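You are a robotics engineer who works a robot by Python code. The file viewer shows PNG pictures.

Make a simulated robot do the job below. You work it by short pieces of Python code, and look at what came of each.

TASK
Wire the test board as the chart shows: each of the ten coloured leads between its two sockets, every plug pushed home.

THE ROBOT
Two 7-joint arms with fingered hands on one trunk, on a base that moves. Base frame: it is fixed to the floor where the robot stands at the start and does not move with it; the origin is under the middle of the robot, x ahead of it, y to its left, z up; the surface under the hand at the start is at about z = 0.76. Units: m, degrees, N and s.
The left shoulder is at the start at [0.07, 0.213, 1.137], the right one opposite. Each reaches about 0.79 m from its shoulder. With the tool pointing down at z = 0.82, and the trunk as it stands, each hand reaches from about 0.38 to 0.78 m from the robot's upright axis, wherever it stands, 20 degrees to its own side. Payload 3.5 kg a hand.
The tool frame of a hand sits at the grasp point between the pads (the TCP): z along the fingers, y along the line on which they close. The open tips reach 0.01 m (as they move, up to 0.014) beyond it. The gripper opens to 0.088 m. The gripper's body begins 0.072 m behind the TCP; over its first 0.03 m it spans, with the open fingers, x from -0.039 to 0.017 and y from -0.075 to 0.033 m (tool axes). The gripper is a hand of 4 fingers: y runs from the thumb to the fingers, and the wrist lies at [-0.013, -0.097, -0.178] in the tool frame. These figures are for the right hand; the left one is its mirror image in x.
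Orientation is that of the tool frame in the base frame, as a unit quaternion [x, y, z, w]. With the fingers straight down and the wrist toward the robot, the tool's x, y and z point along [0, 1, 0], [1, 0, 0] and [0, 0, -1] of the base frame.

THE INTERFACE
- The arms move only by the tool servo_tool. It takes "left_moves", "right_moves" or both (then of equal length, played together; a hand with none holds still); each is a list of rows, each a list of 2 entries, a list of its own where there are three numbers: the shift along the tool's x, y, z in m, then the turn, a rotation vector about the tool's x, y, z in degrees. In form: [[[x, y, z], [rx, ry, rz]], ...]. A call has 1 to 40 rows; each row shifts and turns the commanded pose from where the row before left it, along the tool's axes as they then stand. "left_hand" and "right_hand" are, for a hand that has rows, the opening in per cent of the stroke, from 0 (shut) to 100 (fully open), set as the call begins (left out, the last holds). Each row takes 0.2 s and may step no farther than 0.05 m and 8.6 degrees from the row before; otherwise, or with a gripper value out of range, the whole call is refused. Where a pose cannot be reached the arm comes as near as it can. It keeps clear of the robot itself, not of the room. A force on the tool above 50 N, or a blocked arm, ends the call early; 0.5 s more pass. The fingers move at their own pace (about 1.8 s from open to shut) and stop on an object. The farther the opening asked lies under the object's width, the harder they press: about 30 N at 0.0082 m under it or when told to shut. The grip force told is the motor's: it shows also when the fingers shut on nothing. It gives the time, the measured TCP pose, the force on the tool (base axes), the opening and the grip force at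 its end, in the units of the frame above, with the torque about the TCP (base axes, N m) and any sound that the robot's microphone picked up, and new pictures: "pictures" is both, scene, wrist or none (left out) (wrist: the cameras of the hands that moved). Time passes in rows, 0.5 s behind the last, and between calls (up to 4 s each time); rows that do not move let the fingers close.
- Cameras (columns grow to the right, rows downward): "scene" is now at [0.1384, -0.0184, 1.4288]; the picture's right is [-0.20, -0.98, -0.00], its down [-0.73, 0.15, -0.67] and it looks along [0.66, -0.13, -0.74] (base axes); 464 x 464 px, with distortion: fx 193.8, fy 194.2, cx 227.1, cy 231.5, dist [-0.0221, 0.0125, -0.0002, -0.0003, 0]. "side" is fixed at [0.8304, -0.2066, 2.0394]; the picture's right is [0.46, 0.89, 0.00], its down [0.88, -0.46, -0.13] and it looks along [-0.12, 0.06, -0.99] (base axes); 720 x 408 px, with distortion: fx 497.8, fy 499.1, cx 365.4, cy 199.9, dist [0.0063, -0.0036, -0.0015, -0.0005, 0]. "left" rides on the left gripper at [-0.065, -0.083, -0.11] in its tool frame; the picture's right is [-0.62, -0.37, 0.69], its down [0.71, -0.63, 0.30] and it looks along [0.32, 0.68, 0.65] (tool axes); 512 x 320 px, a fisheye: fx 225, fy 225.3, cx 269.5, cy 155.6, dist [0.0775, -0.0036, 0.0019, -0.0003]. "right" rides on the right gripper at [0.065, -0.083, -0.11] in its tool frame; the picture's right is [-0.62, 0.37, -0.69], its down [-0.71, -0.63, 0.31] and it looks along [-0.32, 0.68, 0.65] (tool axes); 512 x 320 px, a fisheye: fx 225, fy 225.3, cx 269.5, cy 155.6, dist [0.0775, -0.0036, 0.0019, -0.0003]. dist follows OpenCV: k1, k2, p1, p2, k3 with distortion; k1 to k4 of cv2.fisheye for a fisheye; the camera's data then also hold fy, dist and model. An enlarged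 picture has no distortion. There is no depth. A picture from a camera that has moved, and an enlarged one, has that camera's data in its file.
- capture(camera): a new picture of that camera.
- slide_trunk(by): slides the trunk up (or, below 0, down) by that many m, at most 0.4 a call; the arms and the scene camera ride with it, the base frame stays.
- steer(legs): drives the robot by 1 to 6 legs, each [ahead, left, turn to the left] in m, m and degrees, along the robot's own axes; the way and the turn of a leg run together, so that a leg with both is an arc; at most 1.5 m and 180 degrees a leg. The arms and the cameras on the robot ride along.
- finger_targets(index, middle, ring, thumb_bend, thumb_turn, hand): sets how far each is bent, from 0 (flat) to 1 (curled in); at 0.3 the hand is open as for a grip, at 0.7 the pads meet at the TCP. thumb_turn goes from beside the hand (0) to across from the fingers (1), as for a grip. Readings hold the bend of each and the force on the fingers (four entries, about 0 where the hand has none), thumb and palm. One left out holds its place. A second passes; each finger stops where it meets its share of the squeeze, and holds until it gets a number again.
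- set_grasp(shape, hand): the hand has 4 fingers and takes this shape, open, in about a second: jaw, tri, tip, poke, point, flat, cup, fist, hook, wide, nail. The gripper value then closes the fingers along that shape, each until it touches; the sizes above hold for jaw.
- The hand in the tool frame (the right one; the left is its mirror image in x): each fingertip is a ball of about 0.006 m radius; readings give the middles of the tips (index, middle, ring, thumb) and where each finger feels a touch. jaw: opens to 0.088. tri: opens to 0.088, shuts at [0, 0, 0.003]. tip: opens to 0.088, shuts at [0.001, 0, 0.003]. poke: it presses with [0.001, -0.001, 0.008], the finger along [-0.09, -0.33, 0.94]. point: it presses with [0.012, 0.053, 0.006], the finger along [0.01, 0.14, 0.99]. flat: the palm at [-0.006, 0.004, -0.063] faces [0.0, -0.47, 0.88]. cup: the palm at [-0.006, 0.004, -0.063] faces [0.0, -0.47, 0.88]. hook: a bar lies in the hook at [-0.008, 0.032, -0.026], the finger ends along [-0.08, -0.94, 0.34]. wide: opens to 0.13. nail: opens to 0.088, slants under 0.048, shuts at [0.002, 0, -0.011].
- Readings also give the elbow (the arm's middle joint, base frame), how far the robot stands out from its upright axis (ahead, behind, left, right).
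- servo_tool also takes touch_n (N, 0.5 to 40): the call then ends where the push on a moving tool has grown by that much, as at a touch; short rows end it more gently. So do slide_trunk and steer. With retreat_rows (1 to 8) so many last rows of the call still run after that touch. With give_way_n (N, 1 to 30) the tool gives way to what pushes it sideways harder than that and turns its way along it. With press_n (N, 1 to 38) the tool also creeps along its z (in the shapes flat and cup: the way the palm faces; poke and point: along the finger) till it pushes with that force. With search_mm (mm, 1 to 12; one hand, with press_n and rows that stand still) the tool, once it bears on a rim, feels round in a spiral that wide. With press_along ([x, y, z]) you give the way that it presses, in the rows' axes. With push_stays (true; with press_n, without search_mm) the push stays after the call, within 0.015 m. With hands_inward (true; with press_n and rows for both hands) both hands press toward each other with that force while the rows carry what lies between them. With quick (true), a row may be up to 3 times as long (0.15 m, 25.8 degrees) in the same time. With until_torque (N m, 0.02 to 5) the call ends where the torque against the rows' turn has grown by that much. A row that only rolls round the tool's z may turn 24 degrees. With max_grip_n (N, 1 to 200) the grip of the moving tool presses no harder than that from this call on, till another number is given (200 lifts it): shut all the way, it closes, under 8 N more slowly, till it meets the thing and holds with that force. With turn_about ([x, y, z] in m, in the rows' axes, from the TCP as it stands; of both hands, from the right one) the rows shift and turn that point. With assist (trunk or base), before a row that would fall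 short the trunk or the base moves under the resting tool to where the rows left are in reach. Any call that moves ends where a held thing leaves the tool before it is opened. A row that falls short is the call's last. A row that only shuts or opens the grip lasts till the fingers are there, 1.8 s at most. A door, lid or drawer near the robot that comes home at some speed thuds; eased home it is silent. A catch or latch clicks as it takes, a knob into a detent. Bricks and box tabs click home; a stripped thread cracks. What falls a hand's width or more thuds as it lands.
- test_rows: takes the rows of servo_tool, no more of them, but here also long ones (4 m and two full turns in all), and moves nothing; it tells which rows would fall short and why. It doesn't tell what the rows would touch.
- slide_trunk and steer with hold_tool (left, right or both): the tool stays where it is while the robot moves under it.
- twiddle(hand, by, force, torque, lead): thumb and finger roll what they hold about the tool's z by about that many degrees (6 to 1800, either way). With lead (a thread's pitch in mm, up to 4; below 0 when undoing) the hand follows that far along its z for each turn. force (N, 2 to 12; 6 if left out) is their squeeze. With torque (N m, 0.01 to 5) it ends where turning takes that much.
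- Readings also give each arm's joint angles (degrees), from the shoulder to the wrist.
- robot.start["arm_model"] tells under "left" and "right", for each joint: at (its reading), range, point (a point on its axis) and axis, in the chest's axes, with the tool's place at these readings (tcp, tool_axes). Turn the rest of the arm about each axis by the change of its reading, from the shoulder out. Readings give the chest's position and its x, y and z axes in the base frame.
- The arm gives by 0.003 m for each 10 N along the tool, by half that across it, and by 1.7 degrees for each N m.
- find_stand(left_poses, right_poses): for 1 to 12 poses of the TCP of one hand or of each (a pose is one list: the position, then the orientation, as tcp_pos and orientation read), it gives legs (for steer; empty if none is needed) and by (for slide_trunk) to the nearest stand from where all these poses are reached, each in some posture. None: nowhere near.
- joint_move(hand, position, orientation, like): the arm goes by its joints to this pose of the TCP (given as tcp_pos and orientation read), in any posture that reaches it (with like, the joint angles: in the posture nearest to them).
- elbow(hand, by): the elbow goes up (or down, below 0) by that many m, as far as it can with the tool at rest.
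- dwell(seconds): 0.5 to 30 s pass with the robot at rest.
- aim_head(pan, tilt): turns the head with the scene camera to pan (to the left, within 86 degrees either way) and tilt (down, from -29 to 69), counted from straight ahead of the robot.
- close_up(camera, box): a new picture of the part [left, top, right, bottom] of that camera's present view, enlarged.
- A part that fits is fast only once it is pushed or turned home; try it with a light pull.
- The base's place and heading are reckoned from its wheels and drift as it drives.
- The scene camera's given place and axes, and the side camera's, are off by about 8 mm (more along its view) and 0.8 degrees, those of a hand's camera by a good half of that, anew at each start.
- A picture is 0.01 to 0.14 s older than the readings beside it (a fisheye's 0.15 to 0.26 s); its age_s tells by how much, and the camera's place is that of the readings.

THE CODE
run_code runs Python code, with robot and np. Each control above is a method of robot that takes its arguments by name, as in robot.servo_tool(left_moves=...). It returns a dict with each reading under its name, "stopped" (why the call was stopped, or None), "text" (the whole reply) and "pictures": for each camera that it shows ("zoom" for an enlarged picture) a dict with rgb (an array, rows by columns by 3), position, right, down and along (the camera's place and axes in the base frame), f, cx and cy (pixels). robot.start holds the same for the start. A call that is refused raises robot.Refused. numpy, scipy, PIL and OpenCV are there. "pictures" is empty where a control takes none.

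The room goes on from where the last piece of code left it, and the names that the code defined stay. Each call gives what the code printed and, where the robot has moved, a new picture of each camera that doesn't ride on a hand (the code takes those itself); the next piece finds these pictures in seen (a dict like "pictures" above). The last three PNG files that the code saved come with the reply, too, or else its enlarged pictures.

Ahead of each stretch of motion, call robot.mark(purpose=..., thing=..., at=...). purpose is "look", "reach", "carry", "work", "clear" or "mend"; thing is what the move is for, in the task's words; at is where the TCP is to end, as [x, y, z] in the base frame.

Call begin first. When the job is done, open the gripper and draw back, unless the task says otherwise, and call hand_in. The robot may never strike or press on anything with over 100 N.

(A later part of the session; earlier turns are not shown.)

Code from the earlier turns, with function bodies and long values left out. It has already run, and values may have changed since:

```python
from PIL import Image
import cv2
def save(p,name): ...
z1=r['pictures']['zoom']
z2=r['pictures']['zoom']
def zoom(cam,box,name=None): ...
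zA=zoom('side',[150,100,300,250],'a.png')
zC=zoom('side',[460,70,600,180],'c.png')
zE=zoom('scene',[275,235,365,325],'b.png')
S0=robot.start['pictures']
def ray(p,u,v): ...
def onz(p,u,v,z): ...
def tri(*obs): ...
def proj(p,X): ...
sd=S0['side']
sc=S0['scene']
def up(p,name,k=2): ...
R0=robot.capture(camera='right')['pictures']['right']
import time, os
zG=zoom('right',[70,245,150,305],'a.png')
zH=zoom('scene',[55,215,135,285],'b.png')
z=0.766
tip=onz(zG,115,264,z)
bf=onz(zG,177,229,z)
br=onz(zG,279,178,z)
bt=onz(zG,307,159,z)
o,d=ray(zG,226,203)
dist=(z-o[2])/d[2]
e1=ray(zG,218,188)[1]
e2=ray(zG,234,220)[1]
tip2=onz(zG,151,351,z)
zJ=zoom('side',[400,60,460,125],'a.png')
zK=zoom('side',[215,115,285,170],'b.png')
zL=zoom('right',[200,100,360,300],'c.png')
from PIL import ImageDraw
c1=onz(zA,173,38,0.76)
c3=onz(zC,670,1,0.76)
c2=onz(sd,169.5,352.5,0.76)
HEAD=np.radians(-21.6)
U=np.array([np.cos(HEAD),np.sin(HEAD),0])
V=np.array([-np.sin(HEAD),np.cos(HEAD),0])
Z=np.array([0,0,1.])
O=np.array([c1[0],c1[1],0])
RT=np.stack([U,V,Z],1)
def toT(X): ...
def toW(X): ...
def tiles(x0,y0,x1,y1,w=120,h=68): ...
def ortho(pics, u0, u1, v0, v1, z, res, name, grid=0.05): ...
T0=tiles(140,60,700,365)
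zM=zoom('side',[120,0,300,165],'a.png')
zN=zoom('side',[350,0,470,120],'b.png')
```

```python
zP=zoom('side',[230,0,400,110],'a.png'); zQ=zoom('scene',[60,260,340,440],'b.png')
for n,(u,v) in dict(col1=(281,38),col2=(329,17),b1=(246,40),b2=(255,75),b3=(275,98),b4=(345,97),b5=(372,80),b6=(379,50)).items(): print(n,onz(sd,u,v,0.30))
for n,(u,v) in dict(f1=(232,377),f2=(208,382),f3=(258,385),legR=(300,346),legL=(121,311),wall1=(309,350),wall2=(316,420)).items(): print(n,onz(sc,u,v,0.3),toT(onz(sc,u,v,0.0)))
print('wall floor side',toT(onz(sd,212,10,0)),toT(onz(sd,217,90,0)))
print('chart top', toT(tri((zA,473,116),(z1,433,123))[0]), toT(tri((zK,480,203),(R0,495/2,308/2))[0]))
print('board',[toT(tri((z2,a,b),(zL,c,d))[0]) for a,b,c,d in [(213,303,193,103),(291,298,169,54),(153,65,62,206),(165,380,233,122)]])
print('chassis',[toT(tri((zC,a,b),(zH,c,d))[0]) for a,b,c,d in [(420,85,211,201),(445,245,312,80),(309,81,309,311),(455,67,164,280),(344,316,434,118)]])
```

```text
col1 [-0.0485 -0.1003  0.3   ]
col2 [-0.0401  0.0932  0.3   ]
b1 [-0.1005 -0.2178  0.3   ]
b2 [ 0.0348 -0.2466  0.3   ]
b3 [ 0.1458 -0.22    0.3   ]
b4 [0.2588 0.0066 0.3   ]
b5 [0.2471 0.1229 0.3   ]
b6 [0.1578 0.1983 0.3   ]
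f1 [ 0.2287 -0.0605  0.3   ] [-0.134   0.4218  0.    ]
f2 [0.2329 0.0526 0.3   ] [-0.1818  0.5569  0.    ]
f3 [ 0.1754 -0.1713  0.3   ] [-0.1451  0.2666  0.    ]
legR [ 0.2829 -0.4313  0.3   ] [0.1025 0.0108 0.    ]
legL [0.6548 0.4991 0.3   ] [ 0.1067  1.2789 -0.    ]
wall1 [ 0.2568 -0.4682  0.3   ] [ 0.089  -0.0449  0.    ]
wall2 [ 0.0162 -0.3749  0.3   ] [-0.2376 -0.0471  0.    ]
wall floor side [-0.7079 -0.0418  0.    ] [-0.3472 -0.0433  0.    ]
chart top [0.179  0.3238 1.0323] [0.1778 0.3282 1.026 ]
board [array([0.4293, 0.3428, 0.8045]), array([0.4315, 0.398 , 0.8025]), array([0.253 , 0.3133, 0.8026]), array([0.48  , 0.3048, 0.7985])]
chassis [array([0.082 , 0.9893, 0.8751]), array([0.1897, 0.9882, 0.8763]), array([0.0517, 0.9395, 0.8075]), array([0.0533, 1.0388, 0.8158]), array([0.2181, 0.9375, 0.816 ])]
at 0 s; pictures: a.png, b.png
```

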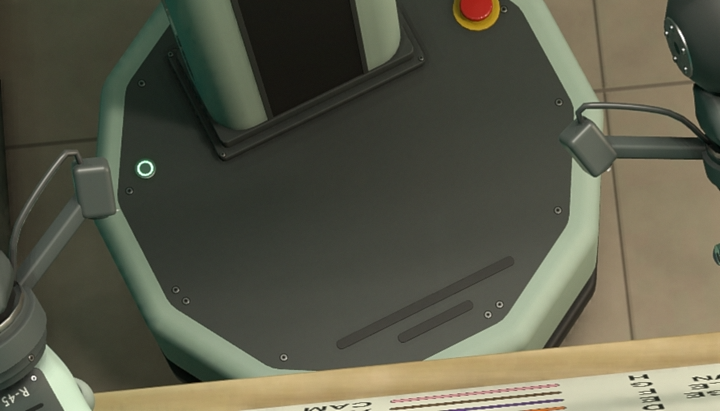

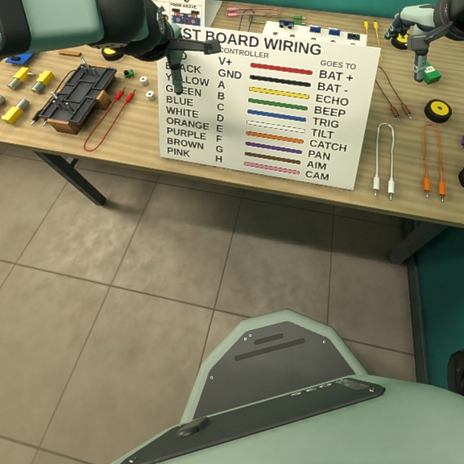

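```python
src=r'''
import numpy as np
from scipy.spatial.transform import Rotation as Rot
class Arm:
    def __init__(s,m,hand):
        s.hand=hand; s.sx=1 if hand=='right' else -1
        s.q0=np.radians(m['at']); s.lo,s.hi=np.radians(np.array(m['range'])).T
        s.P=np.array(m['point']); s.A=np.array(m['axis']); s.A/=np.linalg.norm(s.A,axis=1)[:,None]
        s.p=np.array(m['tcp']); u,_,vt=np.linalg.svd(np.array(m['tool_axes']).T); s.R=u@vt
        s.K=np.array([[[0,-a[2],a[1]],[a[2],0,-a[0]],[-a[1],a[0],0]] for a in s.A]); s.K2=s.K@s.K
    def fk(s,q):
        q=np.atleast_2d(q); n=len(q); R=np.tile(np.eye(3),(n,1,1)); t=np.zeros((n,3)); P=np.empty((n,7,3)); A=np.empty((n,7,3))
        d=q-s.q0; sn=np.sin(d); cs=1-np.cos(d)
        for i in range(7):
            P[:,i]=R@s.P[i]+t; A[:,i]=R@s.A[i]
            R=R@(np.eye(3)+sn[:,i,None,None]*s.K[i]+cs[:,i,None,None]*s.K2[i]); t=P[:,i]-R@s.P[i]
        return R@s.p+t,R@s.R,P,A
    def jac(s,p,P,A):
        return np.concatenate([np.cross(A,p[:,None]-P),0.2*A],2).transpose(0,2,1)
    def ik(s,pt,Rt,q,it=40,margin=0.05,null=None):
        q=np.array(np.atleast_2d(q),float)
        for k in range(it):
            p,R,P,A=s.fk(q)
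            e=np.concatenate([pt-p,0.2*Rot.from_matrix(Rt@R.transpose(0,2,1)).as_rotvec()],1)
            J=s.jac(p,P,A)
            lam=1e-5+0.05*(e**2).sum(1)
            dq=(J.transpose(0,2,1)@np.linalg.solve(J@J.transpose(0,2,1)+lam[:,None,None]*np.eye(6),e[...,None]))[...,0]
            bl=((q<=s.lo+margin+1e-9)&(dq<0))|((q>=s.hi-margin-1e-9)&(dq>0))
            if bl.any():
                J=J*(~bl)[:,None,:]
                dq=(J.transpose(0,2,1)@np.linalg.solve(J@J.transpose(0,2,1)+lam[:,None,None]*np.eye(6),e[...,None]))[...,0]
            m=np.abs(dq).max(1); dq*=np.minimum(1,0.5/(m+1e-9))[:,None]
            q=np.clip(q+dq,s.lo+margin,s.hi-margin)
            if m.max()<1e-4: break
        p,R,P,A=s.fk(q)
        err=np.linalg.norm(np.concatenate([pt-p,0.2*Rot.from_matrix(Rt@R.transpose(0,2,1)).as_rotvec()],1),axis=1)
        return q,err
    def armsph(s,P):
        L=[];r=[]
        for a,b,n,ra,rb in ((1,3,6,0.07,0.06),(3,4,6,0.055,0.04),(4,5,2,0.038,0.038)):
            for t in np.linspace(0,1,n): L.append(P[:,a]*(1-t)+P[:,b]*t); r.append(ra*(1-t)+rb*t)
        return np.stack(L,1),np.array(r)
HS=np.array([[0.010,0.018,-0.072,0.012],[0.008,0.028,-0.05,0.011],[0.006,0.032,-0.03,0.010],[0.003,0.026,-0.013,0.008],
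 [0,-0.04,-0.09,0.018],[0,-0.04,-0.065,0.015],[0,-0.035,-0.042,0.012],[0,-0.028,-0.02,0.009],
 [-0.012,0,-0.055,0.014],[-0.03,0,-0.055,0.011],[-0.03,0.015,-0.075,0.011],[-0.01,-0.015,-0.09,0.031],
 [-0.013,-0.05,-0.115,0.035],[-0.013,-0.066,-0.137,0.04],[-0.013,-0.097,-0.178,0.038],[0.069,-0.091,-0.118,0.021],[0.04,-0.07,-0.118,0.012]])
def sdbox(X,lo,hi):
    c=(np.array(lo)+np.array(hi))/2; h=(np.array(hi)-np.array(lo))/2; d=np.abs(X-c)-h
    return np.linalg.norm(np.maximum(d,0),axis=-1)+np.minimum(d.max(-1),0)
def sdplate(X,u0,z0,u1,z1,v0,v1):
    e=np.array([u1-u0,0,z1-z0]); L=np.linalg.norm(e); e/=L; n=np.array([-e[2],0,e[0]]); Y=X-np.array([u0,0,z0])
    return sdbox(np.stack([Y@e,X[...,1],Y@n],-1),[0,v0,-0.003],[L,v1,0.003])
BIG=dict(
 chart=lambda X:sdplate(X,0.027,0.76,0.179,1.029,0.324,0.748),
 gus=lambda X:np.minimum(sdbox(X,[0.1,0.402,0.76],[0.21,0.412,0.97]),sdbox(X,[0.1,0.656,0.76],[0.21,0.666,0.97])),
 rover=lambda X:np.minimum(sdplate(X,0.417,0.76,0.569,1.029,0.778,1.2),sdbox(X,[0.5,0.86,0.76],[0.6,1.12,0.97])),
 wallR=lambda X:X[...,1]+0.03, wallB=lambda X:0.64-X[...,0])
SMALL=dict(
 table=lambda X:sdbox(X,[0,0,0.72],[0.615,1.35,0.76]),
 board=lambda X:sdbox(X,[0.253,0.305,0.76],[0.49,0.607,0.801]),
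 partsN=lambda X:sdbox(X,[0.26,0.33,0.8],[0.288,0.585,0.82]),
 partsF=lambda X:sdbox(X,[0.455,0.375,0.8],[0.482,0.565,0.826]),
 chassis=lambda X:np.minimum(sdbox(X,[0.045,0.93,0.76],[0.225,1.04,0.816]),sdbox(X,[0.07,0.98,0.76],[0.2,1.01,0.878])),
 motors=lambda X:sdbox(X,[0.04,1.12,0.76],[0.2,1.22,0.785]),
 wheels=lambda X:np.min([np.maximum(np.linalg.norm(X[...,:2]-np.array(c),axis=-1)-0.03,X[...,2]-0.784) for c in ((0.093,0.08),(0.258,0.13),(0.502,0.197),(0.307,1.013))],0),
 batt=lambda X:sdbox(X,[0.347,0.105,0.76],[0.415,0.17,0.782]),
 bits=lambda X:np.min([sdbox(X,[0.16,0.825,0.76],[0.228,0.888,0.785]),sdbox(X,[0.24,0.635,0.76],[0.36,0.755,0.785]),sdbox(X,[0.22,0.912,0.76],[0.252,0.945,0.775])],0))
def clear(X,r,obs):
    D={k:(f(X)-r).min(-1) for k,f in obs.items()}
    A=np.array(list(D.values())); return A.min(0),np.array(list(D.keys()))[A.argmin(0)]
def selfclear(X,r):
    d=np.minimum(sdbox(X,[-0.15,-0.13,-0.3],[0.15,0.13,0.1]),np.linalg.norm(X-np.array([0.04,0,0.28]),axis=-1)-0.12)
    return (d-r)[...,3:].min(-1)
def Rz(a): return Rot.from_euler('z',a,degrees=True).as_matrix()
DN=np.array([0,0,-1.])
def hv(a): return np.array([np.cos(np.radians(a)),np.sin(np.radians(a)),0])
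def Rgrip(hand,a,n,th):
    # a: pin direction, n: side of the plug to which the fingers point; th>0: pin toward the index side
    t=np.radians(abs(th)); z=np.cos(t)*a+np.sin(t)*n; x=(np.sin(t)*a-np.cos(t)*n)*np.sign(th)*(1 if hand=='right' else -1)
    return np.stack([x,np.cross(z,x),z],1)
def Rpick(hand,pa,th): return Rgrip(hand,hv(pa),DN,th)
def Rins(hand,ha,th): return Rgrip(hand,DN,hv(ha),th)
def handsph(hand,p,R):
    H=HS.copy(); H[:,0]*=(1 if hand=='right' else -1)
    return np.asarray(p)[...,None,:]+H[:,:3]@np.swapaxes(R,-1,-2),H[:,3]
'''
open('kin.py','w').write(src); exec(src)
ARM={h:Arm(robot.start['arm_model'][h],h) for h in ('left','right')}
rng=np.random.default_rng(0)
def solve(hand,stand,p,R,n=40):
    # table frame; stand=(u,v,heading,zchest)
    a=ARM[hand]; Rs=Rz(stand[2]); c=np.array([stand[0],stand[1],stand[3]])
    q=rng.uniform(a.lo,a.hi,(n,7)); q[:,0]=rng.uniform(0.3,2.9,n); q[:,1]=rng.uniform(0,1.5,n); q[:,3]=rng.uniform(0.5,2.2,n)
    q,e=a.ik((p-c)@Rs,Rs.T@R,q); q=q[e<1e-3]
    if not len(q): return None
    P=a.fk(q)[2]; X,r=a.armsph(P); cs=selfclear(X,r); cl,w=clear(X@Rs.T+c,r,{**BIG,**SMALL})
    jm=np.degrees(np.minimum(q-a.lo,a.hi-q).min(1))
    return dict(q=q,cl=cl,w=w,cs=cs,jm=jm,el=P[:,3]@Rs.T+c)
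PL=dict(white1=(0.047,0.280,180),white2=(0.044,0.250,178),orange1=(0.061,0.177,178),orange2=(0.059,0.147,178),purple1=(0.186,0.078,162),purple2=(0.176,0.049,162),
 brown1=(0.239,0.232,203),brown2=(0.25,0.203,203),yellow1=(0.562,0.298,3),yellow2=(0.564,0.268,3),green1=(0.53,0.511,-83),green2=(0.56,0.514,-83),
 blue1=(0.425,0.651,184),blue2=(0.422,0.681,184),pink1=(0.537,0.725,105),pink2=(0.566,0.732,105),red1=(0.165,0.891,-3),red2=(0.167,0.921,-3),black1=(0.072,1.085,185))
for k,(u,v,pa) in PL.items():
    s=''
    for hand in ('right','left'):
        for th in (47,-47):
            X,r=handsph(hand,np.array([u,v,0.766]),Rpick(hand,pa,th)); c,w=clear(X,r,{**BIG,**{a:b for a,b in SMALL.items() if a!='table'}})
            s+=' | %s %+d %6.3f %-7s'%(hand[0],th,c,w)
    print('%-8s'%k,s)
```

```text
white1    | r +47  0.007 chart   | r -47 -0.013 gus     | l +47 -0.013 gus     | l -47  0.017 chart  
white2    | r +47  0.034 chart   | r -47 -0.008 chart   | l +47 -0.006 chart   | l -47  0.039 chart  
orange1   | r +47  0.015 wheels  | r -47  0.025 wheels  | l +47  0.027 wheels  | l -47  0.015 wheels 
orange2   | r +47  0.001 wheels  | r -47 -0.004 wheels  | l +47 -0.001 wheels  | l -47  0.001 wheels 
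purple1   | r +47 -0.063 wallR   | r -47  0.002 wheels  | l +47  0.002 wheels  | l -47 -0.057 wallR  
purple2   | r +47 -0.092 wallR   | r -47  0.010 batt    | l +47  0.018 wheels  | l -47 -0.086 wallR  
brown1    | r +47  0.020 board   | r -47 -0.017 board   | l +47 -0.005 partsN  | l -47  0.016 batt   
brown2    | r +47  0.016 wheels  | r -47 -0.017 board   | l +47  0.011 board   | l -47  0.002 batt   
yellow1   | r +47 -0.007 board   | r -47  0.006 board   | l +47 -0.012 board   | l -47 -0.017 board  
yellow2   | r +47  0.004 board   | r -47  0.007 wheels  | l +47  0.007 wheels  | l -47 -0.017 board  
green1    | r +47 -0.008 wallB   | r -47 -0.012 partsF  | l +47 -0.012 partsF  | l -47 -0.011 wallB  
green2    | r +47 -0.038 wallB   | r -47  0.005 partsF  | l +47  0.003 partsF  | l -47 -0.041 wallB  
blue1     | r +47 -0.001 board   | r -47 -0.005 rover   | l +47  0.003 board   | l -47 -0.001 board  
blue2     | r +47  0.020 board   | r -47 -0.017 rover   | l +47  0.006 rover   | l -47  0.024 board  
pink1     | r +47  0.015 board   | r -47 -0.058 wallB   | l +47 -0.063 wallB   | l -47 -0.017 board  
pink2     | r +47  0.029 wallB   | r -47 -0.087 wallB   | l +47 -0.092 wallB   | l -47  0.001 board  
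red1      | r +47 -0.022 chassis | r -47 -0.004 chassis | l +47 -0.004 chassis | l -47 -0.021 chassis
red2      | r +47 -0.038 chassis | r -47 -0.034 chassis | l +47 -0.034 chassis | l -47 -0.043 chassis
black1    | r +47 -0.024 chassis | r -47 -0.003 motors  | l +47 -0.003 motors  | l -47 -0.032 chassis
at 0 s; pictures: none, as the robot has not moved
```

```python
ZB=0.800
def sockT(u,v): return toT(onz(z2,u,v,ZB))
SK={k:sockT(*p) for k,p in {'V+':(536.5,197),'GND':(498,199.5),'A':(459.5,202),'B':(421,204.5),'C':(382.5,207),'D':(344,209.5),'E':(305.5,212),'F':(267,214),'G':(228.5,216.5),'H':(190,219),
 'BAT+':(511.5,124.5),'BAT-':(444,129),'BEEP':(359,134.5),'AIM':(283,139),'CATCH':(205.5,144),'TRIG':(523,284),'ECHO':(454,288),'PAN':(368,294),'TILT':(291,298.5),'CAM':(213,303.5)}.items()}
for k,v in SK.items(): print(k,v[:2],end='; ')
print()
def score(hand,stand,p,R,n=30):
    s=solve(hand,stand,p,R,n)
    if s is None: return None
    ok=(s['jm']>5)&(s['cs']>0.0)
    if not ok.any(): return None
    return s['cl'][ok].max()
t=time.time()
picks=[('white2','right',47),('orange1','right',47),('purple1','left',47),('purple1','right',-47),('brown1','right',47),('yellow2','right',47),('yellow2','left',47),('green2','left',47),('green2','right',-47),('blue2','left',47),('blue2','right',47),('pink1','right',47),('red1','left',47),('black1','left',47)]
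print(' '*28+' '.join('%-9s'%(k[:3]+h[0]+'%+d'%th) for k,h,th in picks))
for su in (-0.25,-0.13):
  for sv in (0.42,0.6,0.8):
    for sh in (-25,0,25):
        st=(su,sv,sh,1.25); o=[]
        for k,h,th in picks:
            u,v,pa=PL[k]; c=score(h,st,np.array([u,v,0.766]),Rpick(h,pa,th)); o.append('   --    ' if c is None else '%7.3f  '%c)
        print('%-26s'%str(st),' '.join(o))
print(time.time()-t)
```

```text
V+ [0.3769 0.582 ]; GND [0.3759 0.554 ]; A [0.3749 0.5261]; B [0.3739 0.4982]; C [0.3729 0.4703]; D [0.3719 0.4424]; E [0.3708 0.4145]; F [0.3695 0.3867]; G [0.3685 0.3588]; H [0.3675 0.331 ]; BAT+ [0.3226 0.5695]; BAT- [0.3209 0.5203]; BEEP [0.3187 0.4583]; AIM [0.3163 0.403 ]; CATCH [0.3143 0.3466]; TRIG [0.4382 0.5655]; ECHO [0.436  0.5159]; PAN [0.434  0.4539]; TILT [0.4317 0.3985]; CAM [0.4295 0.3425]; 
                            whir+47   orar+47   purl+47   purr-47   bror+47   yelr+47   yell+47   grel+47   grer-47   blul+47   blur+47   pinr+47   redl+47   blal+47  
(-0.25, 0.42, -25, 1.25)     0.065      --        --        --        --        --        --        --        --        --        --        --       0.040      --    
(-0.25, 0.42, 0, 1.25)       0.065     0.065      --        --        --        --        --        --        --        --        --        --       0.040      --    
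(-0.25, 0.42, 25, 1.25)      0.065     0.050      --       0.083      --        --        --        --        --        --        --        --       0.040      --    
(-0.25, 0.6, -25, 1.25)       --        --        --        --        --        --        --        --        --        --        --        --       0.040      --    
(-0.25, 0.6, 0, 1.25)        0.065      --        --        --        --        --        --        --        --        --        --        --       0.040      --    
(-0.25, 0.6, 25, 1.25)       0.065     0.065      --        --        --        --        --        --        --        --        --        --       0.040      --    
(-0.25, 0.8, -25, 1.25)       --        --        --        --        --        --        --        --        --        --        --        --       0.040     0.064  
(-0.25, 0.8, 0, 1.25)         --        --        --        --        --        --        --        --        --        --        --        --       0.040     0.064  
(-0.25, 0.8, 25, 1.25)        --        --        --        --        --        --        --        --        --        --        --        --        --        --    
(-0.13, 0.42, -25, 1.25)     0.063     0.033      --        --        --        --        --       0.052      --        --        --        --       0.040      --    
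(-0.13, 0.42, 0, 1.25)       0.065     0.031      --       0.083     0.065      --        --        --        --        --        --        --       0.040      --    
(-0.13, 0.42, 25, 1.25)      0.065     0.041      --       0.083     0.065     0.031      --        --        --        --        --        --       0.040      --    
(-0.13, 0.6, -25, 1.25)      0.065     0.065      --        --        --        --        --       0.052      --        --        --        --       0.040     0.064  
(-0.13, 0.6, 0, 1.25)        0.065     0.065      --       0.053      --        --        --        --        --        --        --        --       0.040     0.064  
(-0.13, 0.6, 25, 1.25)       0.065     0.065      --       0.065     0.056     0.031      --        --       0.038      --        --        --       0.040      --    
(-0.13, 0.8, -25, 1.25)       --        --        --        --        --        --        --        --        --        --        --        --        --       0.064  
(-0.13, 0.8, 0, 1.25)         --        --        --        --        --        --        --        --        --        --        --        --        --       0.064  
(-0.13, 0.8, 25, 1.25)        --        --        --        --        --        --        --        --       0.054      --        --       0.024     0.040     0.064  
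14.442187547683716
at 0 s; pictures: none, as the robot has not moved
```

```python
t=time.time()
print(' '*28+' '.join('%-9s'%(k[:3]+h[0]+'%+d'%th) for k,h,th in picks))
for su in (-0.05,):
  for sv in (0.36,0.48,0.6,0.75):
    for sh in (-30,0,30):
      for zc in (1.17,1.26):
        st=(su,sv,sh,zc); o=[]
        for k,h,th in picks:
            u,v,pa=PL[k]; c=score(h,st,np.array([u,v,0.766]),Rpick(h,pa,th)); o.append('   --    ' if c is None else '%7.3f  '%c)
        print('%-26s'%str(st),' '.join(o))
print(time.time()-t)
for sk in ('AIM','D','PAN','BAT+','CATCH'):
  for hand,th in (('right',47),('right',-47),('left',47),('left',-47)):
    s=''
    for ha in range(-180,180,20):
        X,r=handsph(hand,SK[sk]+[0,0,0.016],Rins(hand,ha,th)); c,w=clear(X,r,{**BIG,**SMALL}); s+='%5.0f'%(c*1000)
    print('%-6s%-6s%+d'%(sk,hand,th),s)
print(' '*15,''.join('%5d'%a for a in range(-180,180,20)))
```

```text
whir+47   orar+47   purl+47   purr-47   bror+47   yelr+47   yell+47   grel+47   grer-47   blul+47   blur+47   pinr+47   redl+47   blal+47  
(-0.05, 0.36, -30, 1.17)     0.050    -0.012     0.049      --        --        --       0.009     0.052      --       0.003      --        --       0.040      --    
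(-0.05, 0.36, -30, 1.26)     0.020     0.025     0.059      --        --        --        --       0.052      --        --        --        --       0.040      --    
(-0.05, 0.36, 0, 1.17)       0.065     0.027      --       0.083     0.065     0.031      --       0.052      --        --        --        --       0.040      --    
(-0.05, 0.36, 0, 1.26)       0.065     0.024      --       0.083     0.065      --        --       0.048      --        --        --        --       0.040      --    
(-0.05, 0.36, 30, 1.17)      0.065     0.032      --       0.083     0.065     0.031      --        --       0.014      --        --       0.024     0.040      --    
(-0.05, 0.36, 30, 1.26)      0.065     0.031      --       0.083     0.065     0.031      --        --        --        --        --        --       0.040      --    
(-0.05, 0.48, -30, 1.17)     0.065     0.038      --        --       0.065      --        --       0.052      --      -0.005      --        --        --        --    
(-0.05, 0.48, -30, 1.26)     0.065     0.050      --       0.083      --        --        --       0.052      --      -0.015      --        --       0.010      --    
(-0.05, 0.48, 0, 1.17)       0.065     0.046      --       0.083     0.065     0.031      --       0.052      --        --        --        --       0.040      --    
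(-0.05, 0.48, 0, 1.26)       0.065     0.045      --       0.083     0.065     0.031      --       0.052      --        --        --        --       0.040      --    
(-0.05, 0.48, 30, 1.17)      0.065     0.054      --       0.077     0.065     0.031      --        --       0.051      --       0.029     0.024     0.040      --    
(-0.05, 0.48, 30, 1.26)      0.065     0.059      --       0.083     0.065     0.031      --        --       0.054      --        --       0.024     0.040      --    
(-0.05, 0.6, -30, 1.17)      0.065     0.065      --       0.013      --        --        --       0.052      --      -0.033      --        --        --       0.064  
(-0.05, 0.6, -30, 1.26)      0.065     0.065      --        --        --        --        --       0.052      --      -0.028      --        --        --       0.064  
(-0.05, 0.6, 0, 1.17)        0.065     0.065      --       0.066     0.065     0.031      --       0.047     0.012      --        --       0.019      --       0.064  
(-0.05, 0.6, 0, 1.26)        0.065     0.065      --       0.083     0.065     0.031      --        --        --        --        --        --       0.040     0.064  
(-0.05, 0.6, 30, 1.17)       0.065     0.065      --       0.069     0.065     0.031      --        --       0.054      --       0.043     0.024      --       0.064  
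(-0.05, 0.6, 30, 1.26)       0.065     0.065      --       0.083     0.065     0.031      --        --       0.054      --        --       0.024     0.040      --    
(-0.05, 0.75, -30, 1.17)     0.065      --        --        --        --        --        --       0.052      --      -0.032      --        --        --       0.064  
(-0.05, 0.75, -30, 1.26)      --        --        --        --        --        --        --       0.052      --      -0.021      --        --        --       0.064  
(-0.05, 0.75, 0, 1.17)       0.047     0.038      --       0.004    -0.008     0.031      --        --       0.054      --        --       0.024      --       0.064  
(-0.05, 0.75, 0, 1.26)       0.050      --        --        --        --       0.031      --        --       0.054      --        --        --        --       0.064  
(-0.05, 0.75, 30, 1.17)      0.015      --        --       0.024     0.042     0.031      --        --       0.054      --       0.043     0.024      --       0.064  
(-0.05, 0.75, 30, 1.26)     -0.008      --        --        --        --       0.031      --        --       0.054      --       0.043     0.024      --       0.064  
17.391612768173218
AIM   right +47    -0   14   14    6    1    1   -7  -43  -10    2    1   -4   -5   -5   -3    4   -1   -1
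AIM   right -47    18   18   11    4    0   -1   -1    1    1    1  -29  -24  -13    1    1    6   15   18
AIM   left  +47    14    2   -1   -1   -3   -5   -5   -4    1    2  -18  -35   -7    1    1    6   14   14
AIM   left  -47    18   18   15    6    1   -4   -8  -32  -21    1    1    1   -1   -1    0    4   11   18
D     right +47    10    1   14   14   11    5   14   -3  -21   13   11   14   14   14   14   14   14   14
D     right -47    10   14   17   18   18   18   18   18   15   15   18  -23   -5   18   18   18   14   10
D     left  +47    14   14   14   14   -1   14   14   14    5   13   14  -10  -14    5   14   14   14   14
D     left  -47    10   10   14   18   18   18   18    7  -35   15   15   18   18   18   18   18   17   14
PAN   right +47    -4   -7  -11  -11  -11  -11   -4    5    5    8   14    6   -4   -5   -5   -5   -5   -5
PAN   right -47    -2   -5   -5   -5   -5   -5   -4    6   16   18   11    2   -6   -7   -7   -7   -7   -3
PAN   left  +47    -4   -5   -5   -5   -5   -5   -4    6   14    8    5    5   -4  -11  -11  -11  -11   -7
PAN   left  -47    -2   -3   -7   -7   -7   -7   -6    2   11   18   16    6   -4   -5   -5   -5   -5   -5
BAT+  right +47    14   14   14   14    5  -32   -8  -11   -4   12    2    1   -1   -1    3   -1   -1   14
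BAT+  right -47    18   18   18   10    4    2    3    6   -7  -37   -9  -13    0   -1    3   11   18   18
BAT+  left  +47    -1   -1    8   12    3   -1   -1    1    2  -37   -4  -11   -2    2    5   11   14   14
BAT+  left  -47    18   18   18   14    5  -14  -23  -13   -9    1  -14    1    1    2    4    9   17   18
CATCH right +47     0   14   13    4    1  -13  -39  -18    0    2   -1   -5   -5   -5   -4    4   14   -1
CATCH right -47    18   17    9    2   -1   -1   -1    0    1  -39  -26  -20    1    1    1    8   17   18
CATCH left  +47    14   14    3   -1   -4   -5   -5   -5    0  -27  -32  -18    1    1    1    8   14   14
CATCH left  -47    18   18   13    4    1   -3  -44  -20   -8    2    2    0   -1   -1   -1    3   11   18
                 -180 -160 -140 -120 -100  -80  -60  -40  -20    0   20   40   60   80  100  120  140  160
at 0 s; pictures: none, as the robot has not moved
```

```python
zR=zoom('scene',[215,192,275,222],'a.png'); zS=zoom('right',[195,40,285,180],'b.png')
t=time.time()
hs=list(range(-180,180,20))
for st in ((-0.06,0.48,25,1.2),(-0.06,0.48,0,1.2),(-0.06,0.55,-20,1.2)):
  print(st); print(' '*15,''.join('%5d'%a for a in hs))
  for sk in ('AIM','PAN','BAT+'):
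    for hand,th in (('right',47),('right',-47),('left',47),('left',-47)):
        s=''
        for ha in hs:
            c=score(hand,st,SK[sk]+[0,0,0.016],Rins(hand,ha,th),n=20); s+='    .' if c is None else '%5.0f'%(c*1000)
        print('%-6s%-6s%+d'%(sk,hand,th),s)
print(time.time()-t)
```

```text
(-0.06, 0.48, 25, 1.2)
                 -180 -160 -140 -120 -100  -80  -60  -40  -20    0   20   40   60   80  100  120  140  160
AIM   right +47    84   96   77   35    .    .    .    .   -9    .   64   53  103  112  106   86   83   83
AIM   right -47    85   65   64   64   66    .    .    .    .    .    .    .   -5   36   90  102  105   95
AIM   left  +47     .    .    .    .    .    .   10  -46    2  -27  -47    .    .    .    .    .    .    .
AIM   left  -47     .    .   19   16  -10  -32  -46    .    .    .    .    .    .    .    .    .    .    .
PAN   right +47    47   80    .    .    .   48   52   45   39   74  105  105  102   94   52   23   13   21
PAN   right -47    29    5    .    .    .   52   58    .    .   35   25   24   36   73   89   91   90   71
PAN   left  +47     .    .    .    .    .    .    .   22  -48   33   20    .    .    .    .    .    .    .
PAN   left  -47     .    .    .  -10   14   31    5  -20    .    .    .    .    .    .    .    .    .    .
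BAT+  right +47    78    .    .    .    .    .    .    .   -4   19    2   44   98   96   84   83   83   91
BAT+  right -47    64   64   66   69   59    .    .    .    .    .    .    .    0   -0    4   60   89   70
BAT+  left  +47     .    .    .    .    .   46   44   31    3  -38  -31  -28  -45  -49    .    .    .    .
BAT+  left  -47     .   12   32   34   16  -15  -36  -38  -41    .    .    .    .    .    .    .    .    .
(-0.06, 0.48, 0, 1.2)
                 -180 -160 -140 -120 -100  -80  -60  -40  -20    0   20   40   60   80  100  120  140  160
AIM   right +47     .    .    .    .    .    .  -28  -43   -9   16   64  111  118  112  106   86   83   69
AIM   right -47    85   65   64   47    .    .    .    .    .    .    .  -24   -5   36   90  106  105   95
AIM   left  +47     .    .    .   63   76   94   92   66   44   13   -9  -35  -39    .    .    .    .    .
AIM   left  -47    54   72   89   71   23   22   -5  -32    .    .    .    .    .    .    .    .    .    .
PAN   right +47     .    .    .    .    .   -9   32   45   39   74  105   95  104   85    .    .    .    .
PAN   right -47     .    .    .    .    .    .    .    .    .    .   15   24   36   73   89   91   90    .
PAN   left  +47     .    .    .    .    .   54   74   99  104   91   74   41  -17  -35    .    .    .    .
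PAN   left  -47     .    .   55   84   89   73   70   22  -29    .    .    .    .    .    .    .    .    .
BAT+  right +47     .    .    .    .    .    .    .  -24   -4    6    2   44   98   96   78   46    .    .
BAT+  right -47    49    .    .    .    .    .    .    .    .    .    .  -40    0  -10    4   60   89   70
BAT+  left  +47     .    .   83   93   89   90  102   61   10  -38  -37  -11   -2    .    .    .    .    .
BAT+  left  -47    74   66   94   80   32  -15  -23  -16    .    .    .    .    .    .    .   43   61   68
(-0.06, 0.55, -20, 1.2)
                 -180 -160 -140 -120 -100  -80  -60  -40  -20    0   20   40   60   80  100  120  140  160
AIM   right +47     .    .    .    .    .  -35  -36  -43   -9   16   64  102  105   96   69    .    .    .
AIM   right -47   -16    .    .    .    .    .    .    .    .    .  -34  -24   -5   36   90  106  105   75
AIM   left  +47     .    .   76   83   85   99   99   88   49   13   -9  -35    .    .    .    .    .    .
AIM   left  -47    64   72   89   28   57   24   -5    .    .    .    .    .    .    .    .    .    .   64
PAN   right +47     .    .    .    .    .  -49   34   31   39   54   75   73   21    .    .    .    .    .
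PAN   right -47     .    .    .    .    .    .    .    .    .  -42   19   24   36   55   77   61    .    .
PAN   left  +47     .    .    .    .   52   85   90   99  104   91   81   28   14    .    .    .    .    .
PAN   left  -47     .   71   77   84   89   73   70   29    .    .    .    .    .    .    .    .    .    .
BAT+  right +47     .    .    .    .    .    .    .  -28  -22  -23   -0   41   60   53    .    .    .    .
BAT+  right -47     .    .    .    .    .    .    .    .    .    .    .  -54  -24  -25    3   42   42   19
BAT+  left  +47    83   83   83   97   89   90   98   61   10  -38   -4  -11    .    .    .    .    .    .
BAT+  left  -47    80   66   94   84   32  -15  -23    .    .    .    .    .    .    .   65   64   64   75
27.520647048950195
at 0 s; pictures: a.png, b.png
```

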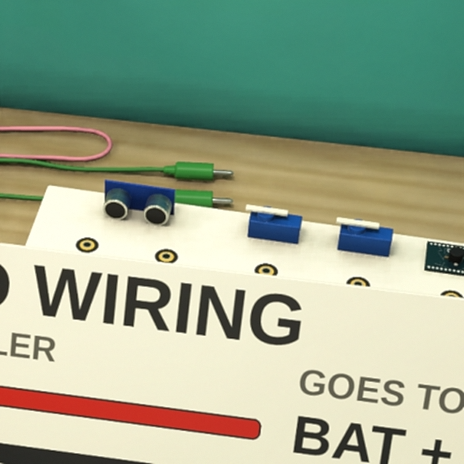

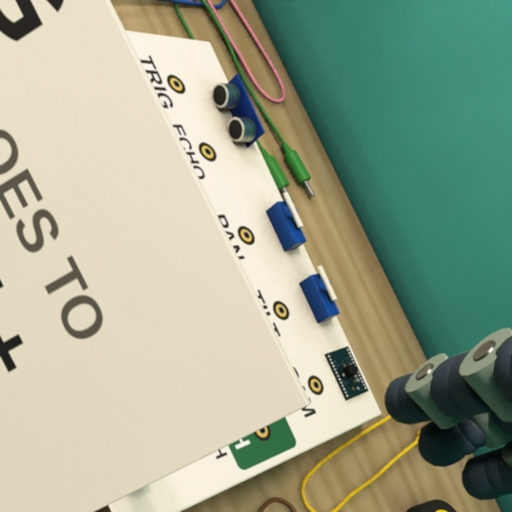

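```python
def score2(hand,stand,p,R,n=24):
    s=solve(hand,stand,p,R,n)
    if s is None: return -1
    ok=(s['jm']>6)&(s['cs']>0.0)&(s['cl']>0.015)&(np.degrees(s['q'][:,3])>20)
    return int(100*ok.sum()/n) if ok.any() else 0
jobs=[(k[:3]+k[-1]+h[0],h,np.array([PL[k][0],PL[k][1],0.766]),Rpick(h,PL[k][2],th)) for k,h,th in [('red1','left',47),('black1','left',47),('green2','left',47),('green2','right',-47),('yellow2','right',47),('blue2','right',47),('pink1','right',47),('white2','right',47),('orange1','right',47),('brown1','right',47),('brown2','right',47),('purple1','right',-47)]]
jobs+=[(sk+h[0]+str(ha),h,SK[sk]+[0,0,0.016],Rins(h,ha,47)) for sk,h,ha in [('V+','left',-60),('BAT-','left',-70),('B','left',-50),('BAT+','right',70),('TRIG','right',50),('CATCH','right',70),('CAM','right',50)]]
print(' '*26+' '.join('%-7s'%j[0][:7] for j in jobs))
t=time.time()
for su in (-0.09,-0.04):
  for sv in (0.52,0.6):
    for sh in (-12,0,12,24,36):
      for zc in (1.18,1.25):
        st=(su,sv,sh,zc)
        print('%-25s'%str(st),' '.join(('%-7s'%('.' if c<0 else c)) for c in [score2(h,st,p,R) for _,h,p,R in jobs]))
print(time.time()-t)
```

```text
red1l   bla1l   gre2l   gre2r   yel2r   blu2r   pin1r   whi2r   ora1r   bro1r   bro2r   pur1r   V+l-60  BAT-l-7 Bl-50   BAT+r70 TRIGr50 CATCHr7 CAMr50 
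(-0.09, 0.52, -12, 1.18)  29      45      41      .       0       .       .       20      29      45      20      29      25      41      25      37      12      33      33     
(-0.09, 0.52, -12, 1.25)  29      .       62      .       .       .       .       45      16      .       .       45      41      50      25      45      .       54      0      
(-0.09, 0.52, 0, 1.18)    33      29      20      .       41      .       .       20      29      58      54      37      25      25      29      33      37      16      29     
(-0.09, 0.52, 0, 1.25)    41      .       .       .       0       .       .       45      29      29      25      25      25      33      16      41      33      33      50     
(-0.09, 0.52, 12, 1.18)   45      .       .       0       45      .       .       58      29      33      12      25      54      25      20      16      25      25      33     
(-0.09, 0.52, 12, 1.25)   25      .       .       .       41      .       .       45      33      41      41      29      12      37      12      29      33      29      25     
(-0.09, 0.52, 24, 1.18)   29      .       .       16      54      .       50      41      20      29      25      20      8       4       0       16      33      45      8      
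(-0.09, 0.52, 24, 1.25)   54      .       .       12      45      .       .       54      37      25      25      54      .       0       0       16      50      25      20     
(-0.09, 0.52, 36, 1.18)   25      .       .       41      37      0       62      37      58      16      29      25      .       .       .       25      8       29      20     
(-0.09, 0.52, 36, 1.25)   54      .       .       62      33      .       62      50      41      41      33      50      .       .       .       20      16      37      16     
(-0.09, 0.6, -12, 1.18)   .       29      45      .       0       .       .       29      29      4       .       29      25      33      20      25      20      33      12     
(-0.09, 0.6, -12, 1.25)   0       45      54      .       .       .       .       29      37      .       .       25      41      16      33      20      0       45      .      
(-0.09, 0.6, 0, 1.18)     .       41      0       0       25      .       .       45      37      20      16      25      33      29      29      16      16      29      29     
(-0.09, 0.6, 0, 1.25)     25      37      .       .       4       .       .       29      25      8       .       37      20      29      33      25      12      37      8      
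(-0.09, 0.6, 12, 1.18)    0       20      .       8       50      .       37      45      25      25      16      25      41      33      25      8       25      50      25     
(-0.09, 0.6, 12, 1.25)    29      16      .       0       41      .       .       29      33      37      16      41      54      25      25      20      33      29      41     
(-0.09, 0.6, 24, 1.18)    29      54      .       25      62      .       50      58      33      20      50      37      0       .       .       29      12      29      29     
(-0.09, 0.6, 24, 1.25)    29      .       .       50      20      .       54      45      33      33      45      50      .       .       .       25      12      45      37     
(-0.09, 0.6, 36, 1.18)    20      .       .       37      50      45      62      29      45      50      45      50      .       .       .       33      12      12      25     
(-0.09, 0.6, 36, 1.25)    41      .       .       62      50      .       70      37      29      54      50      54      .       .       .       25      20      20      37     
(-0.04, 0.52, -12, 1.18)  0       37      33      .       37      .       .       16      16      25      29      29      33      33      25      25      12      25      25     
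(-0.04, 0.52, -12, 1.25)  20      .       54      .       25      .       .       37      37      37      20      45      29      12      8       25      41      12      54     
(-0.04, 0.52, 0, 1.18)    0       33      45      .       50      .       .       45      8       16      37      29      29      29      25      16      20      37      20     
(-0.04, 0.52, 0, 1.25)    29      .       62      .       62      .       .       58      33      50      50      33      12      29      37      33      25      29      29     
(-0.04, 0.52, 12, 1.18)   33      41      12      0       54      .       37      16      16      29      45      33      29      33      25      37      20      16      25     
(-0.04, 0.52, 12, 1.25)   33      .       .       0       62      .       .       45      29      16      25      33      20      41      25      41      37      25      25     
(-0.04, 0.52, 24, 1.18)   37      .       .       16      66      8       54      45      37      12      20      37      33      12      33      8       20      37      16     
(-0.04, 0.52, 24, 1.25)   29      .       .       33      50      .       70      37      33      50      25      33      29      45      20      20      20      29      16     
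(-0.04, 0.52, 36, 1.18)   33      .       .       12      50      50      66      45      37      50      33      45      20      0       0       25      0       41      12     
(-0.04, 0.52, 36, 1.25)   41      .       .       33      45      0       50      50      37      29      54      37      .       .       .       25      12      33      20     
(-0.04, 0.6, -12, 1.18)   .       25      62      .       12      .       .       29      25      25      29      33      29      45      29      20      41      20      33     
(-0.04, 0.6, -12, 1.25)   .       45      66      .       33      .       .       33      29      25      .       41      25      12      16      20      20      33      29     
(-0.04, 0.6, 0, 1.18)     0       37      29      4       33      .       33      41      25      25      37      50      33      33      16      20      20      25      33     
(-0.04, 0.6, 0, 1.25)     .       29      37      0       50      .       .       37      25      41      25      33      29      37      33      29      20      33      37     
(-0.04, 0.6, 12, 1.18)    0       37      0       20      41      .       41      33      37      29      12      25      29      25      41      12      25      58      41     
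(-0.04, 0.6, 12, 1.25)    8       50      .       25      62      .       37      16      37      20      37      41      12      20      0       12      41      45      20     
(-0.04, 0.6, 24, 1.18)    0       45      .       33      41      58      54      37      20      25      25      29      16      8       20      25      20      45      58     
(-0.04, 0.6, 24, 1.25)    33      25      .       54      75      .       45      41      29      20      41      29      29      0       0       16      33      37      33     
(-0.04, 0.6, 36, 1.18)    0       25      .       29      45      45      75      33      41      20      37      37      .       .       .       25      4       16      20     
(-0.04, 0.6, 36, 1.25)    33      .       .       33      54      50      50      37      37      50      50      70      .       .       .       20      20      12      50     
28.241191625595093
at 0 s; pictures: none, as the robot has not moved
```

```python
def det(hand,stand,p,R,n=60):
    s=solve(hand,stand,p,R,n)
    if s is None: return 'none'
    ok=(s['jm']>4)&(s['cs']>0.0)&(s['cl']>0.015)
    if not ok.any(): return 'bad'
    i=np.argmax(np.where(ok,s['jm'],-1))
    return 'jm %2.0f cl %.3f q %s'%(s['jm'][i],s['cl'][i],np.round(np.degrees(s['q'][i])).astype(int))
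for st in ((-0.07,0.55,-3,1.2),(-0.08,0.56,-5,1.22),(-0.06,0.54,0,1.2)):
    print(st)
    for nm,h,p,R in jobs:
        if h=='left' or nm.startswith(('yel','BAT','TRIG')): print('   %-9s'%nm,det(h,st,p,R))
    for p,ha in (((0.15,0.9,1.2),-90),((0.38,0.42,1.15),-70)): print('   high     ',det('left',st,np.array(p),Rins('left',ha,47)))
```

```text
(-0.07, 0.55, -3, 1.2)
   red1l     jm  5 cl 0.040 q [ 64  43  15 127  -1 110  60]
   bla1l     jm 28 cl 0.064 q [  65   63   13   46    1  -87 -136]
   gre2l     jm 36 cl 0.018 q [ 64  13  68  52  -1  10 -30]
   yel2r     jm 46 cl 0.021 q [55 23 94 57 18 66  2]
   V+l-60    jm 27 cl 0.073 q [ 54  37 107  80  57 -27 142]
   BAT-l-70  jm 28 cl 0.056 q [ 56  31 101  86  56 -24 144]
   Bl-50     jm 25 cl 0.104 q [  95    3   10   87  -47  -10 -147]
   BAT+r70   jm 29 cl 0.036 q [ 61  24  94  79  55 -29 143]
   TRIGr50   jm 25 cl 0.078 q [  86    7   25   63  -37  -33 -147]
   high      jm  4 cl 0.170 q [ 163    4  -56  112    0 -111  106]
   high      jm 33 cl 0.163 q [ 122   16   58   86   -7  -53 -139]
(-0.08, 0.56, -5, 1.22)
   red1l     jm  7 cl 0.040 q [ 58  45  23 122   1 108  59]
   bla1l     jm 28 cl 0.064 q [  53   63   23   40   -8  -87 -127]
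   gre2l     jm 33 cl 0.016 q [ 61  10  69  42  -2   7 -31]
   yel2r     jm 31 cl 0.015 q [65  8 65 34 35 45 35]
   V+l-60    jm 31 cl 0.074 q [ 54  37 104  76  53 -29 141]
   BAT-l-70  jm 26 cl 0.071 q [ 58  31  93  82  48 -28 146]
   Bl-50     jm 26 cl 0.111 q [  91    3   10   81  -48  -10 -146]
   BAT+r70   jm 29 cl 0.039 q [ 62  19  90  70  55 -34 138]
   TRIGr50   jm 26 cl 0.064 q [  79    3   25   50  -40  -39 -143]
   high      jm  8 cl 0.186 q [ 160    5  -54  114   14 -107   93]
   high      jm 36 cl 0.173 q [ 124   13   47   84  -22  -51 -132]
(-0.06, 0.54, 0, 1.2)
   red1l     jm  6 cl 0.040 q [ 65  42  14 126   3 109  62]
   bla1l     jm 26 cl 0.064 q [  63   60   12   42   -6  -89 -131]
   gre2l     jm 34 cl 0.016 q [ 64  11  67  52  -1  10 -31]
   yel2r     jm 46 cl 0.031 q [57 28 91 63 28 69 16]
   V+l-60    jm 21 cl 0.074 q [ 65  37  86  83  41 -34 151]
   BAT-l-70  jm 26 cl 0.059 q [ 59  30  95  87  52 -26 146]
   Bl-50     jm 19 cl 0.038 q [ 47  28 113  86  51  -9 153]
   BAT+r70   jm 27 cl 0.040 q [ 56  28 101  85  57 -24 144]
   TRIGr50   jm 28 cl 0.084 q [  89    6   17   69  -43  -25 -144]
   high      jm  4 cl 0.170 q [ 163    5  -53  111   -4 -111  110]
   high      jm 35 cl 0.164 q [ 123   13   57   86  -11  -54 -137]
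at 0 s; pictures: none, as the robot has not moved
```

```python
def jmbest(hand,stand,p,R,n=30,f=None):
    s=solve(hand,stand,p,R,n)
    if s is None: return -1
    ok=(s['cs']>0.0)&(s['cl']>0.015)
    if f is not None: ok&=f(np.degrees(s['q']))
    return int(s['jm'][ok].max()) if ok.any() else 0
J={j[0]:j for j in jobs}
print(' '*20,'red bla gre V+(+) BAT-(-) BAT+r yel   at zc 1.19 | 1.27')
for su in (-0.12,-0.08,-0.05):
  for sv in (0.50,0.54):
    for sh in (-8,0,8):
      s=''
      for zc in (1.19,1.27):
        st=(su,sv,sh,zc)
        for nm,f in (('red1l',None),('bla1l',None),('gre2l',None),('V+l-60',lambda q:q[:,6]>0),('BAT-l-70',lambda q:q[:,6]<0),('BAT+r70',None),('yel2r',None)):
            _,h,p,R=J[nm]; s+='%4d'%jmbest(h,st,p,R,f=f)
        s+=' |'
      print('%-20s'%str((su,sv,sh)),s)
```

```text
red bla gre V+(+) BAT-(-) BAT+r yel   at zc 1.19 | 1.27
(-0.12, 0.5, -8)       17  -1  39  26  12  23  -1 |  22  -1  -1  34  18  11  -1 |
(-0.12, 0.5, 0)        19  -1   0  25  18  21   0 |  25  -1  -1  20  22  21  -1 |
(-0.12, 0.5, 8)        21  -1  -1   5  23  24  48 |  28  -1  -1  20  21  31  -1 |
(-0.12, 0.54, -8)      11  16  30  19  18  29  -1 |  18  -1  -1  36  22  17  -1 |
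(-0.12, 0.54, 0)       14  13  -1  27   8  24   0 |  20  -1  -1  31  22  34  -1 |
(-0.12, 0.54, 8)       17  -1  -1  29  19  26  50 |  22  -1  -1  16  12  20  -1 |
(-0.08, 0.5, -8)       10  -1  51  29  15  28  29 |  17  -1  30  36  12  19  -1 |
(-0.08, 0.5, 0)        13  -1  32  29  18  21  42 |  20  -1  -1  36  20  34   0 |
(-0.08, 0.5, 8)        17  -1   0  26  19  21  40 |  23  -1  -1  35  11  32  42 |
(-0.08, 0.54, -8)       5  25  46  26  15  25   0 |  13  -1  22  30  17  29  -1 |
(-0.08, 0.54, 0)        8  24  27  18  19  20  47 |  15  -1  -1  33  14  25  17 |
(-0.08, 0.54, 8)       10  20   0  28  17  18  43 |  18  -1  -1  33  11  33  43 |
(-0.05, 0.5, -8)        6  -1  56  26   9  26  37 |  14  -1  44  30  10  28   0 |
(-0.05, 0.5, 0)         9  -1  43  18   9  25  39 |  16  -1  29  36  16  31  38 |
(-0.05, 0.5, 8)        13  -1  25  23   4  23  35 |  19  -1  -1  35   9  33  47 |
(-0.05, 0.54, -8)      -1  29  51  20   4  13  42 |   9  -1  39  22  15  25   0 |
(-0.05, 0.54, 0)        3  28  37  25  15  22  42 |  11  -1  19  26  18  34  43 |
(-0.05, 0.54, 8)        7  25  18  28  14  23  41 |  14  -1  -1  24  10  33  52 |
at 0 s; pictures: none, as the robot has not moved
```

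```python
def leg(cur,tgt):
    d=Rz(-cur[2])@np.array([tgt[0]-cur[0],tgt[1]-cur[1],0]); th=tgt[2]-cur[2]; t=np.radians(th)
    k=1 if abs(t)<1e-6 else (t/2)/np.sin(t/2); e=k*(Rz(-th/2)@d)
    return [float(e[0]),float(e[1]),float(th)]
cur=(*toT([0.0014,0.0003,0])[:2],21.6); lg=leg(cur,(-0.08,0.54,0)); print(lg)
robot.mark(purpose='reach',thing='red lead',at=[0.5558,0.0789,1.133])
r=robot.slide_trunk(by=0.13); print(r['stopped'],r['left_tcp_pos'],r['right_tcp_pos'],r['chest position'])
robot.mark(purpose='reach',thing='red lead',at=[float(x) for x in toW([0.475,0.619,1.133])])
r=robot.steer(legs=[lg]); print(r['text']); ST=r
```

```text
[0.33752404823522203, 0.0827918110816722, -21.6]
None [0.5565, 0.0777, 1.1329] [0.4794, -0.2951, 1.1683] [0.0043, -0.0005, 1.2662]
time_s: 4.9
left_tcp_pos: [0.8792, -0.1171, 1.1361]
left_orientation: [0.828, 0.56, 0.001, 0.0]
left_contact_force: [0.4, 0.9, -0.1]
left_torque: [-0.03, -0.02, 0.0]
left_grip_width: 0.0874
left_finger_force: 0.2
left_shape: jaw
left_bend: [0.3, 0.3, 0.3, 0.3, 0.97]
left_finger forces: [0.0, 0.0, 0.0, 0.0, 0.1, 0.0]
left_fingertips: [[-0.0052, 0.0498, 0.0023], [0.0085, 0.0503, 0.0022], [0.0233, 0.0501, 0.0005], [0.0008, -0.0499, 0.001]]
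left_joint angles: [141.6, 5.9, 36.8, 102.5, 37.1, -4.5, 1.6]
left_elbow: [0.6749, 0.1265, 1.4854]
right_tcp_pos: [0.6685, -0.4349, 1.1714]
right_orientation: [0.828, 0.561, 0.001, -0.001]
right_contact_force: [0.2, -0.9, -0.3]
right_torque: [0.0, 0.0, -0.04]
right_grip_width: 0.0876
right_finger_force: 0.1
right_shape: jaw
right_bend: [0.3, 0.3, 0.3, 0.3, 0.97]
right_finger forces: [0.0, 0.0, 0.0, 0.0, 0.0, 0.0]
right_fingertips: [[0.0052, 0.049, 0.0021], [-0.0097, 0.0496, 0.0021], [-0.0236, 0.0494, 0.0002], [0.0001, -0.0499, 0.0009]]
right_joint angles: [168.8, 14.1, -10.9, 123.0, 1.0, -7.2, -17.8]
right_elbow: [0.3709, -0.3098, 1.5405]
trunk travel left (down, up): [-0.83, 0.01]
robot x, y, heading: [0.3379, 0.011, -21.7]
stands out: [0.618, 0.265, 0.289, 0.353]
chest position: [0.3372, 0.0134, 1.265]
chest axes: [[0.9288, -0.3705, -0.0008], [0.3705, 0.9288, 0.0009], [0.0005, -0.0011, 1.0]]
head pan, tilt: [-11.6, 47.8]
at 5 s; pictures: scene, side
```

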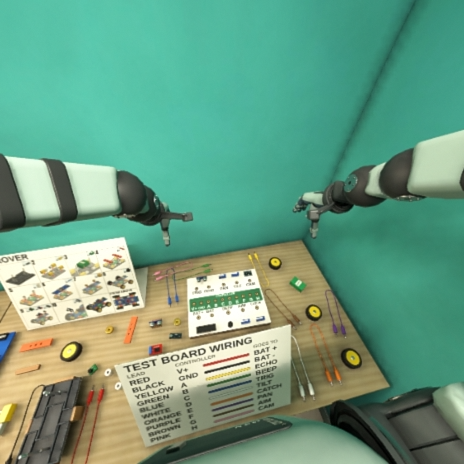

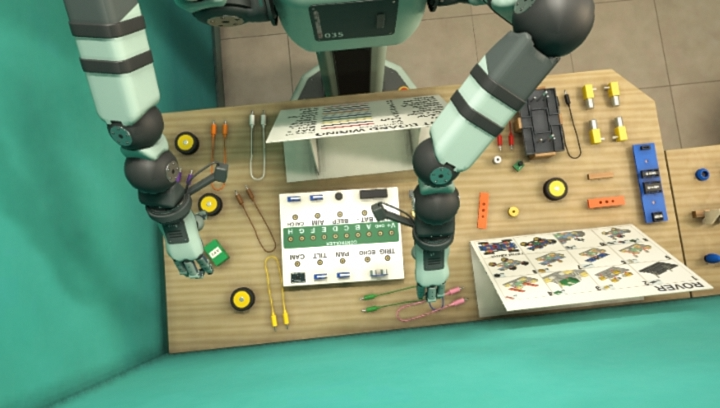

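```python
robot.mark(purpose='reach',thing='red lead',at=ST['left_tcp_pos'])
r=robot.set_grasp(shape='tip',hand='left'); ST=r
print('\n'.join(l for l in r['text'].split('\n') if l.startswith('left')))
zoom('side',[380,215,480,310],'a.png')
L1=robot.capture(camera='left')['pictures']['left']; up(L1,'b.png')
zT=zoom('scene',[180,262,280,345],'c.png')
```

```text
left_tcp_pos: [0.8829, -0.1182, 1.1342]
left_orientation: [0.828, 0.561, 0.0, 0.0]
left_contact_force: [0.7, 0.1, -0.6]
left_torque: [0.0, 0.0, 0.0]
left_grip_width: 0.0826
left_finger_force: 0.0
left_shape: tip
left_bend: [0.31, 0.92, 0.93, 0.33, 0.97]
left_finger forces: [0.1, 0.1, 0.0, 0.0, 0.0, 0.0]
left_fingertips: [[0.0, 0.0497, 0.0018], [0.0073, -0.0033, -0.0374], [0.0206, -0.0059, -0.0441], [0.0008, -0.0499, 0.001]]
left_joint angles: [141.5, 5.9, 36.7, 102.4, 37.0, -4.6, 1.5]
left_elbow: [0.6735, 0.1259, 1.4827]
at 6 s; pictures: scene, side, a.png, b.png, c.png
```

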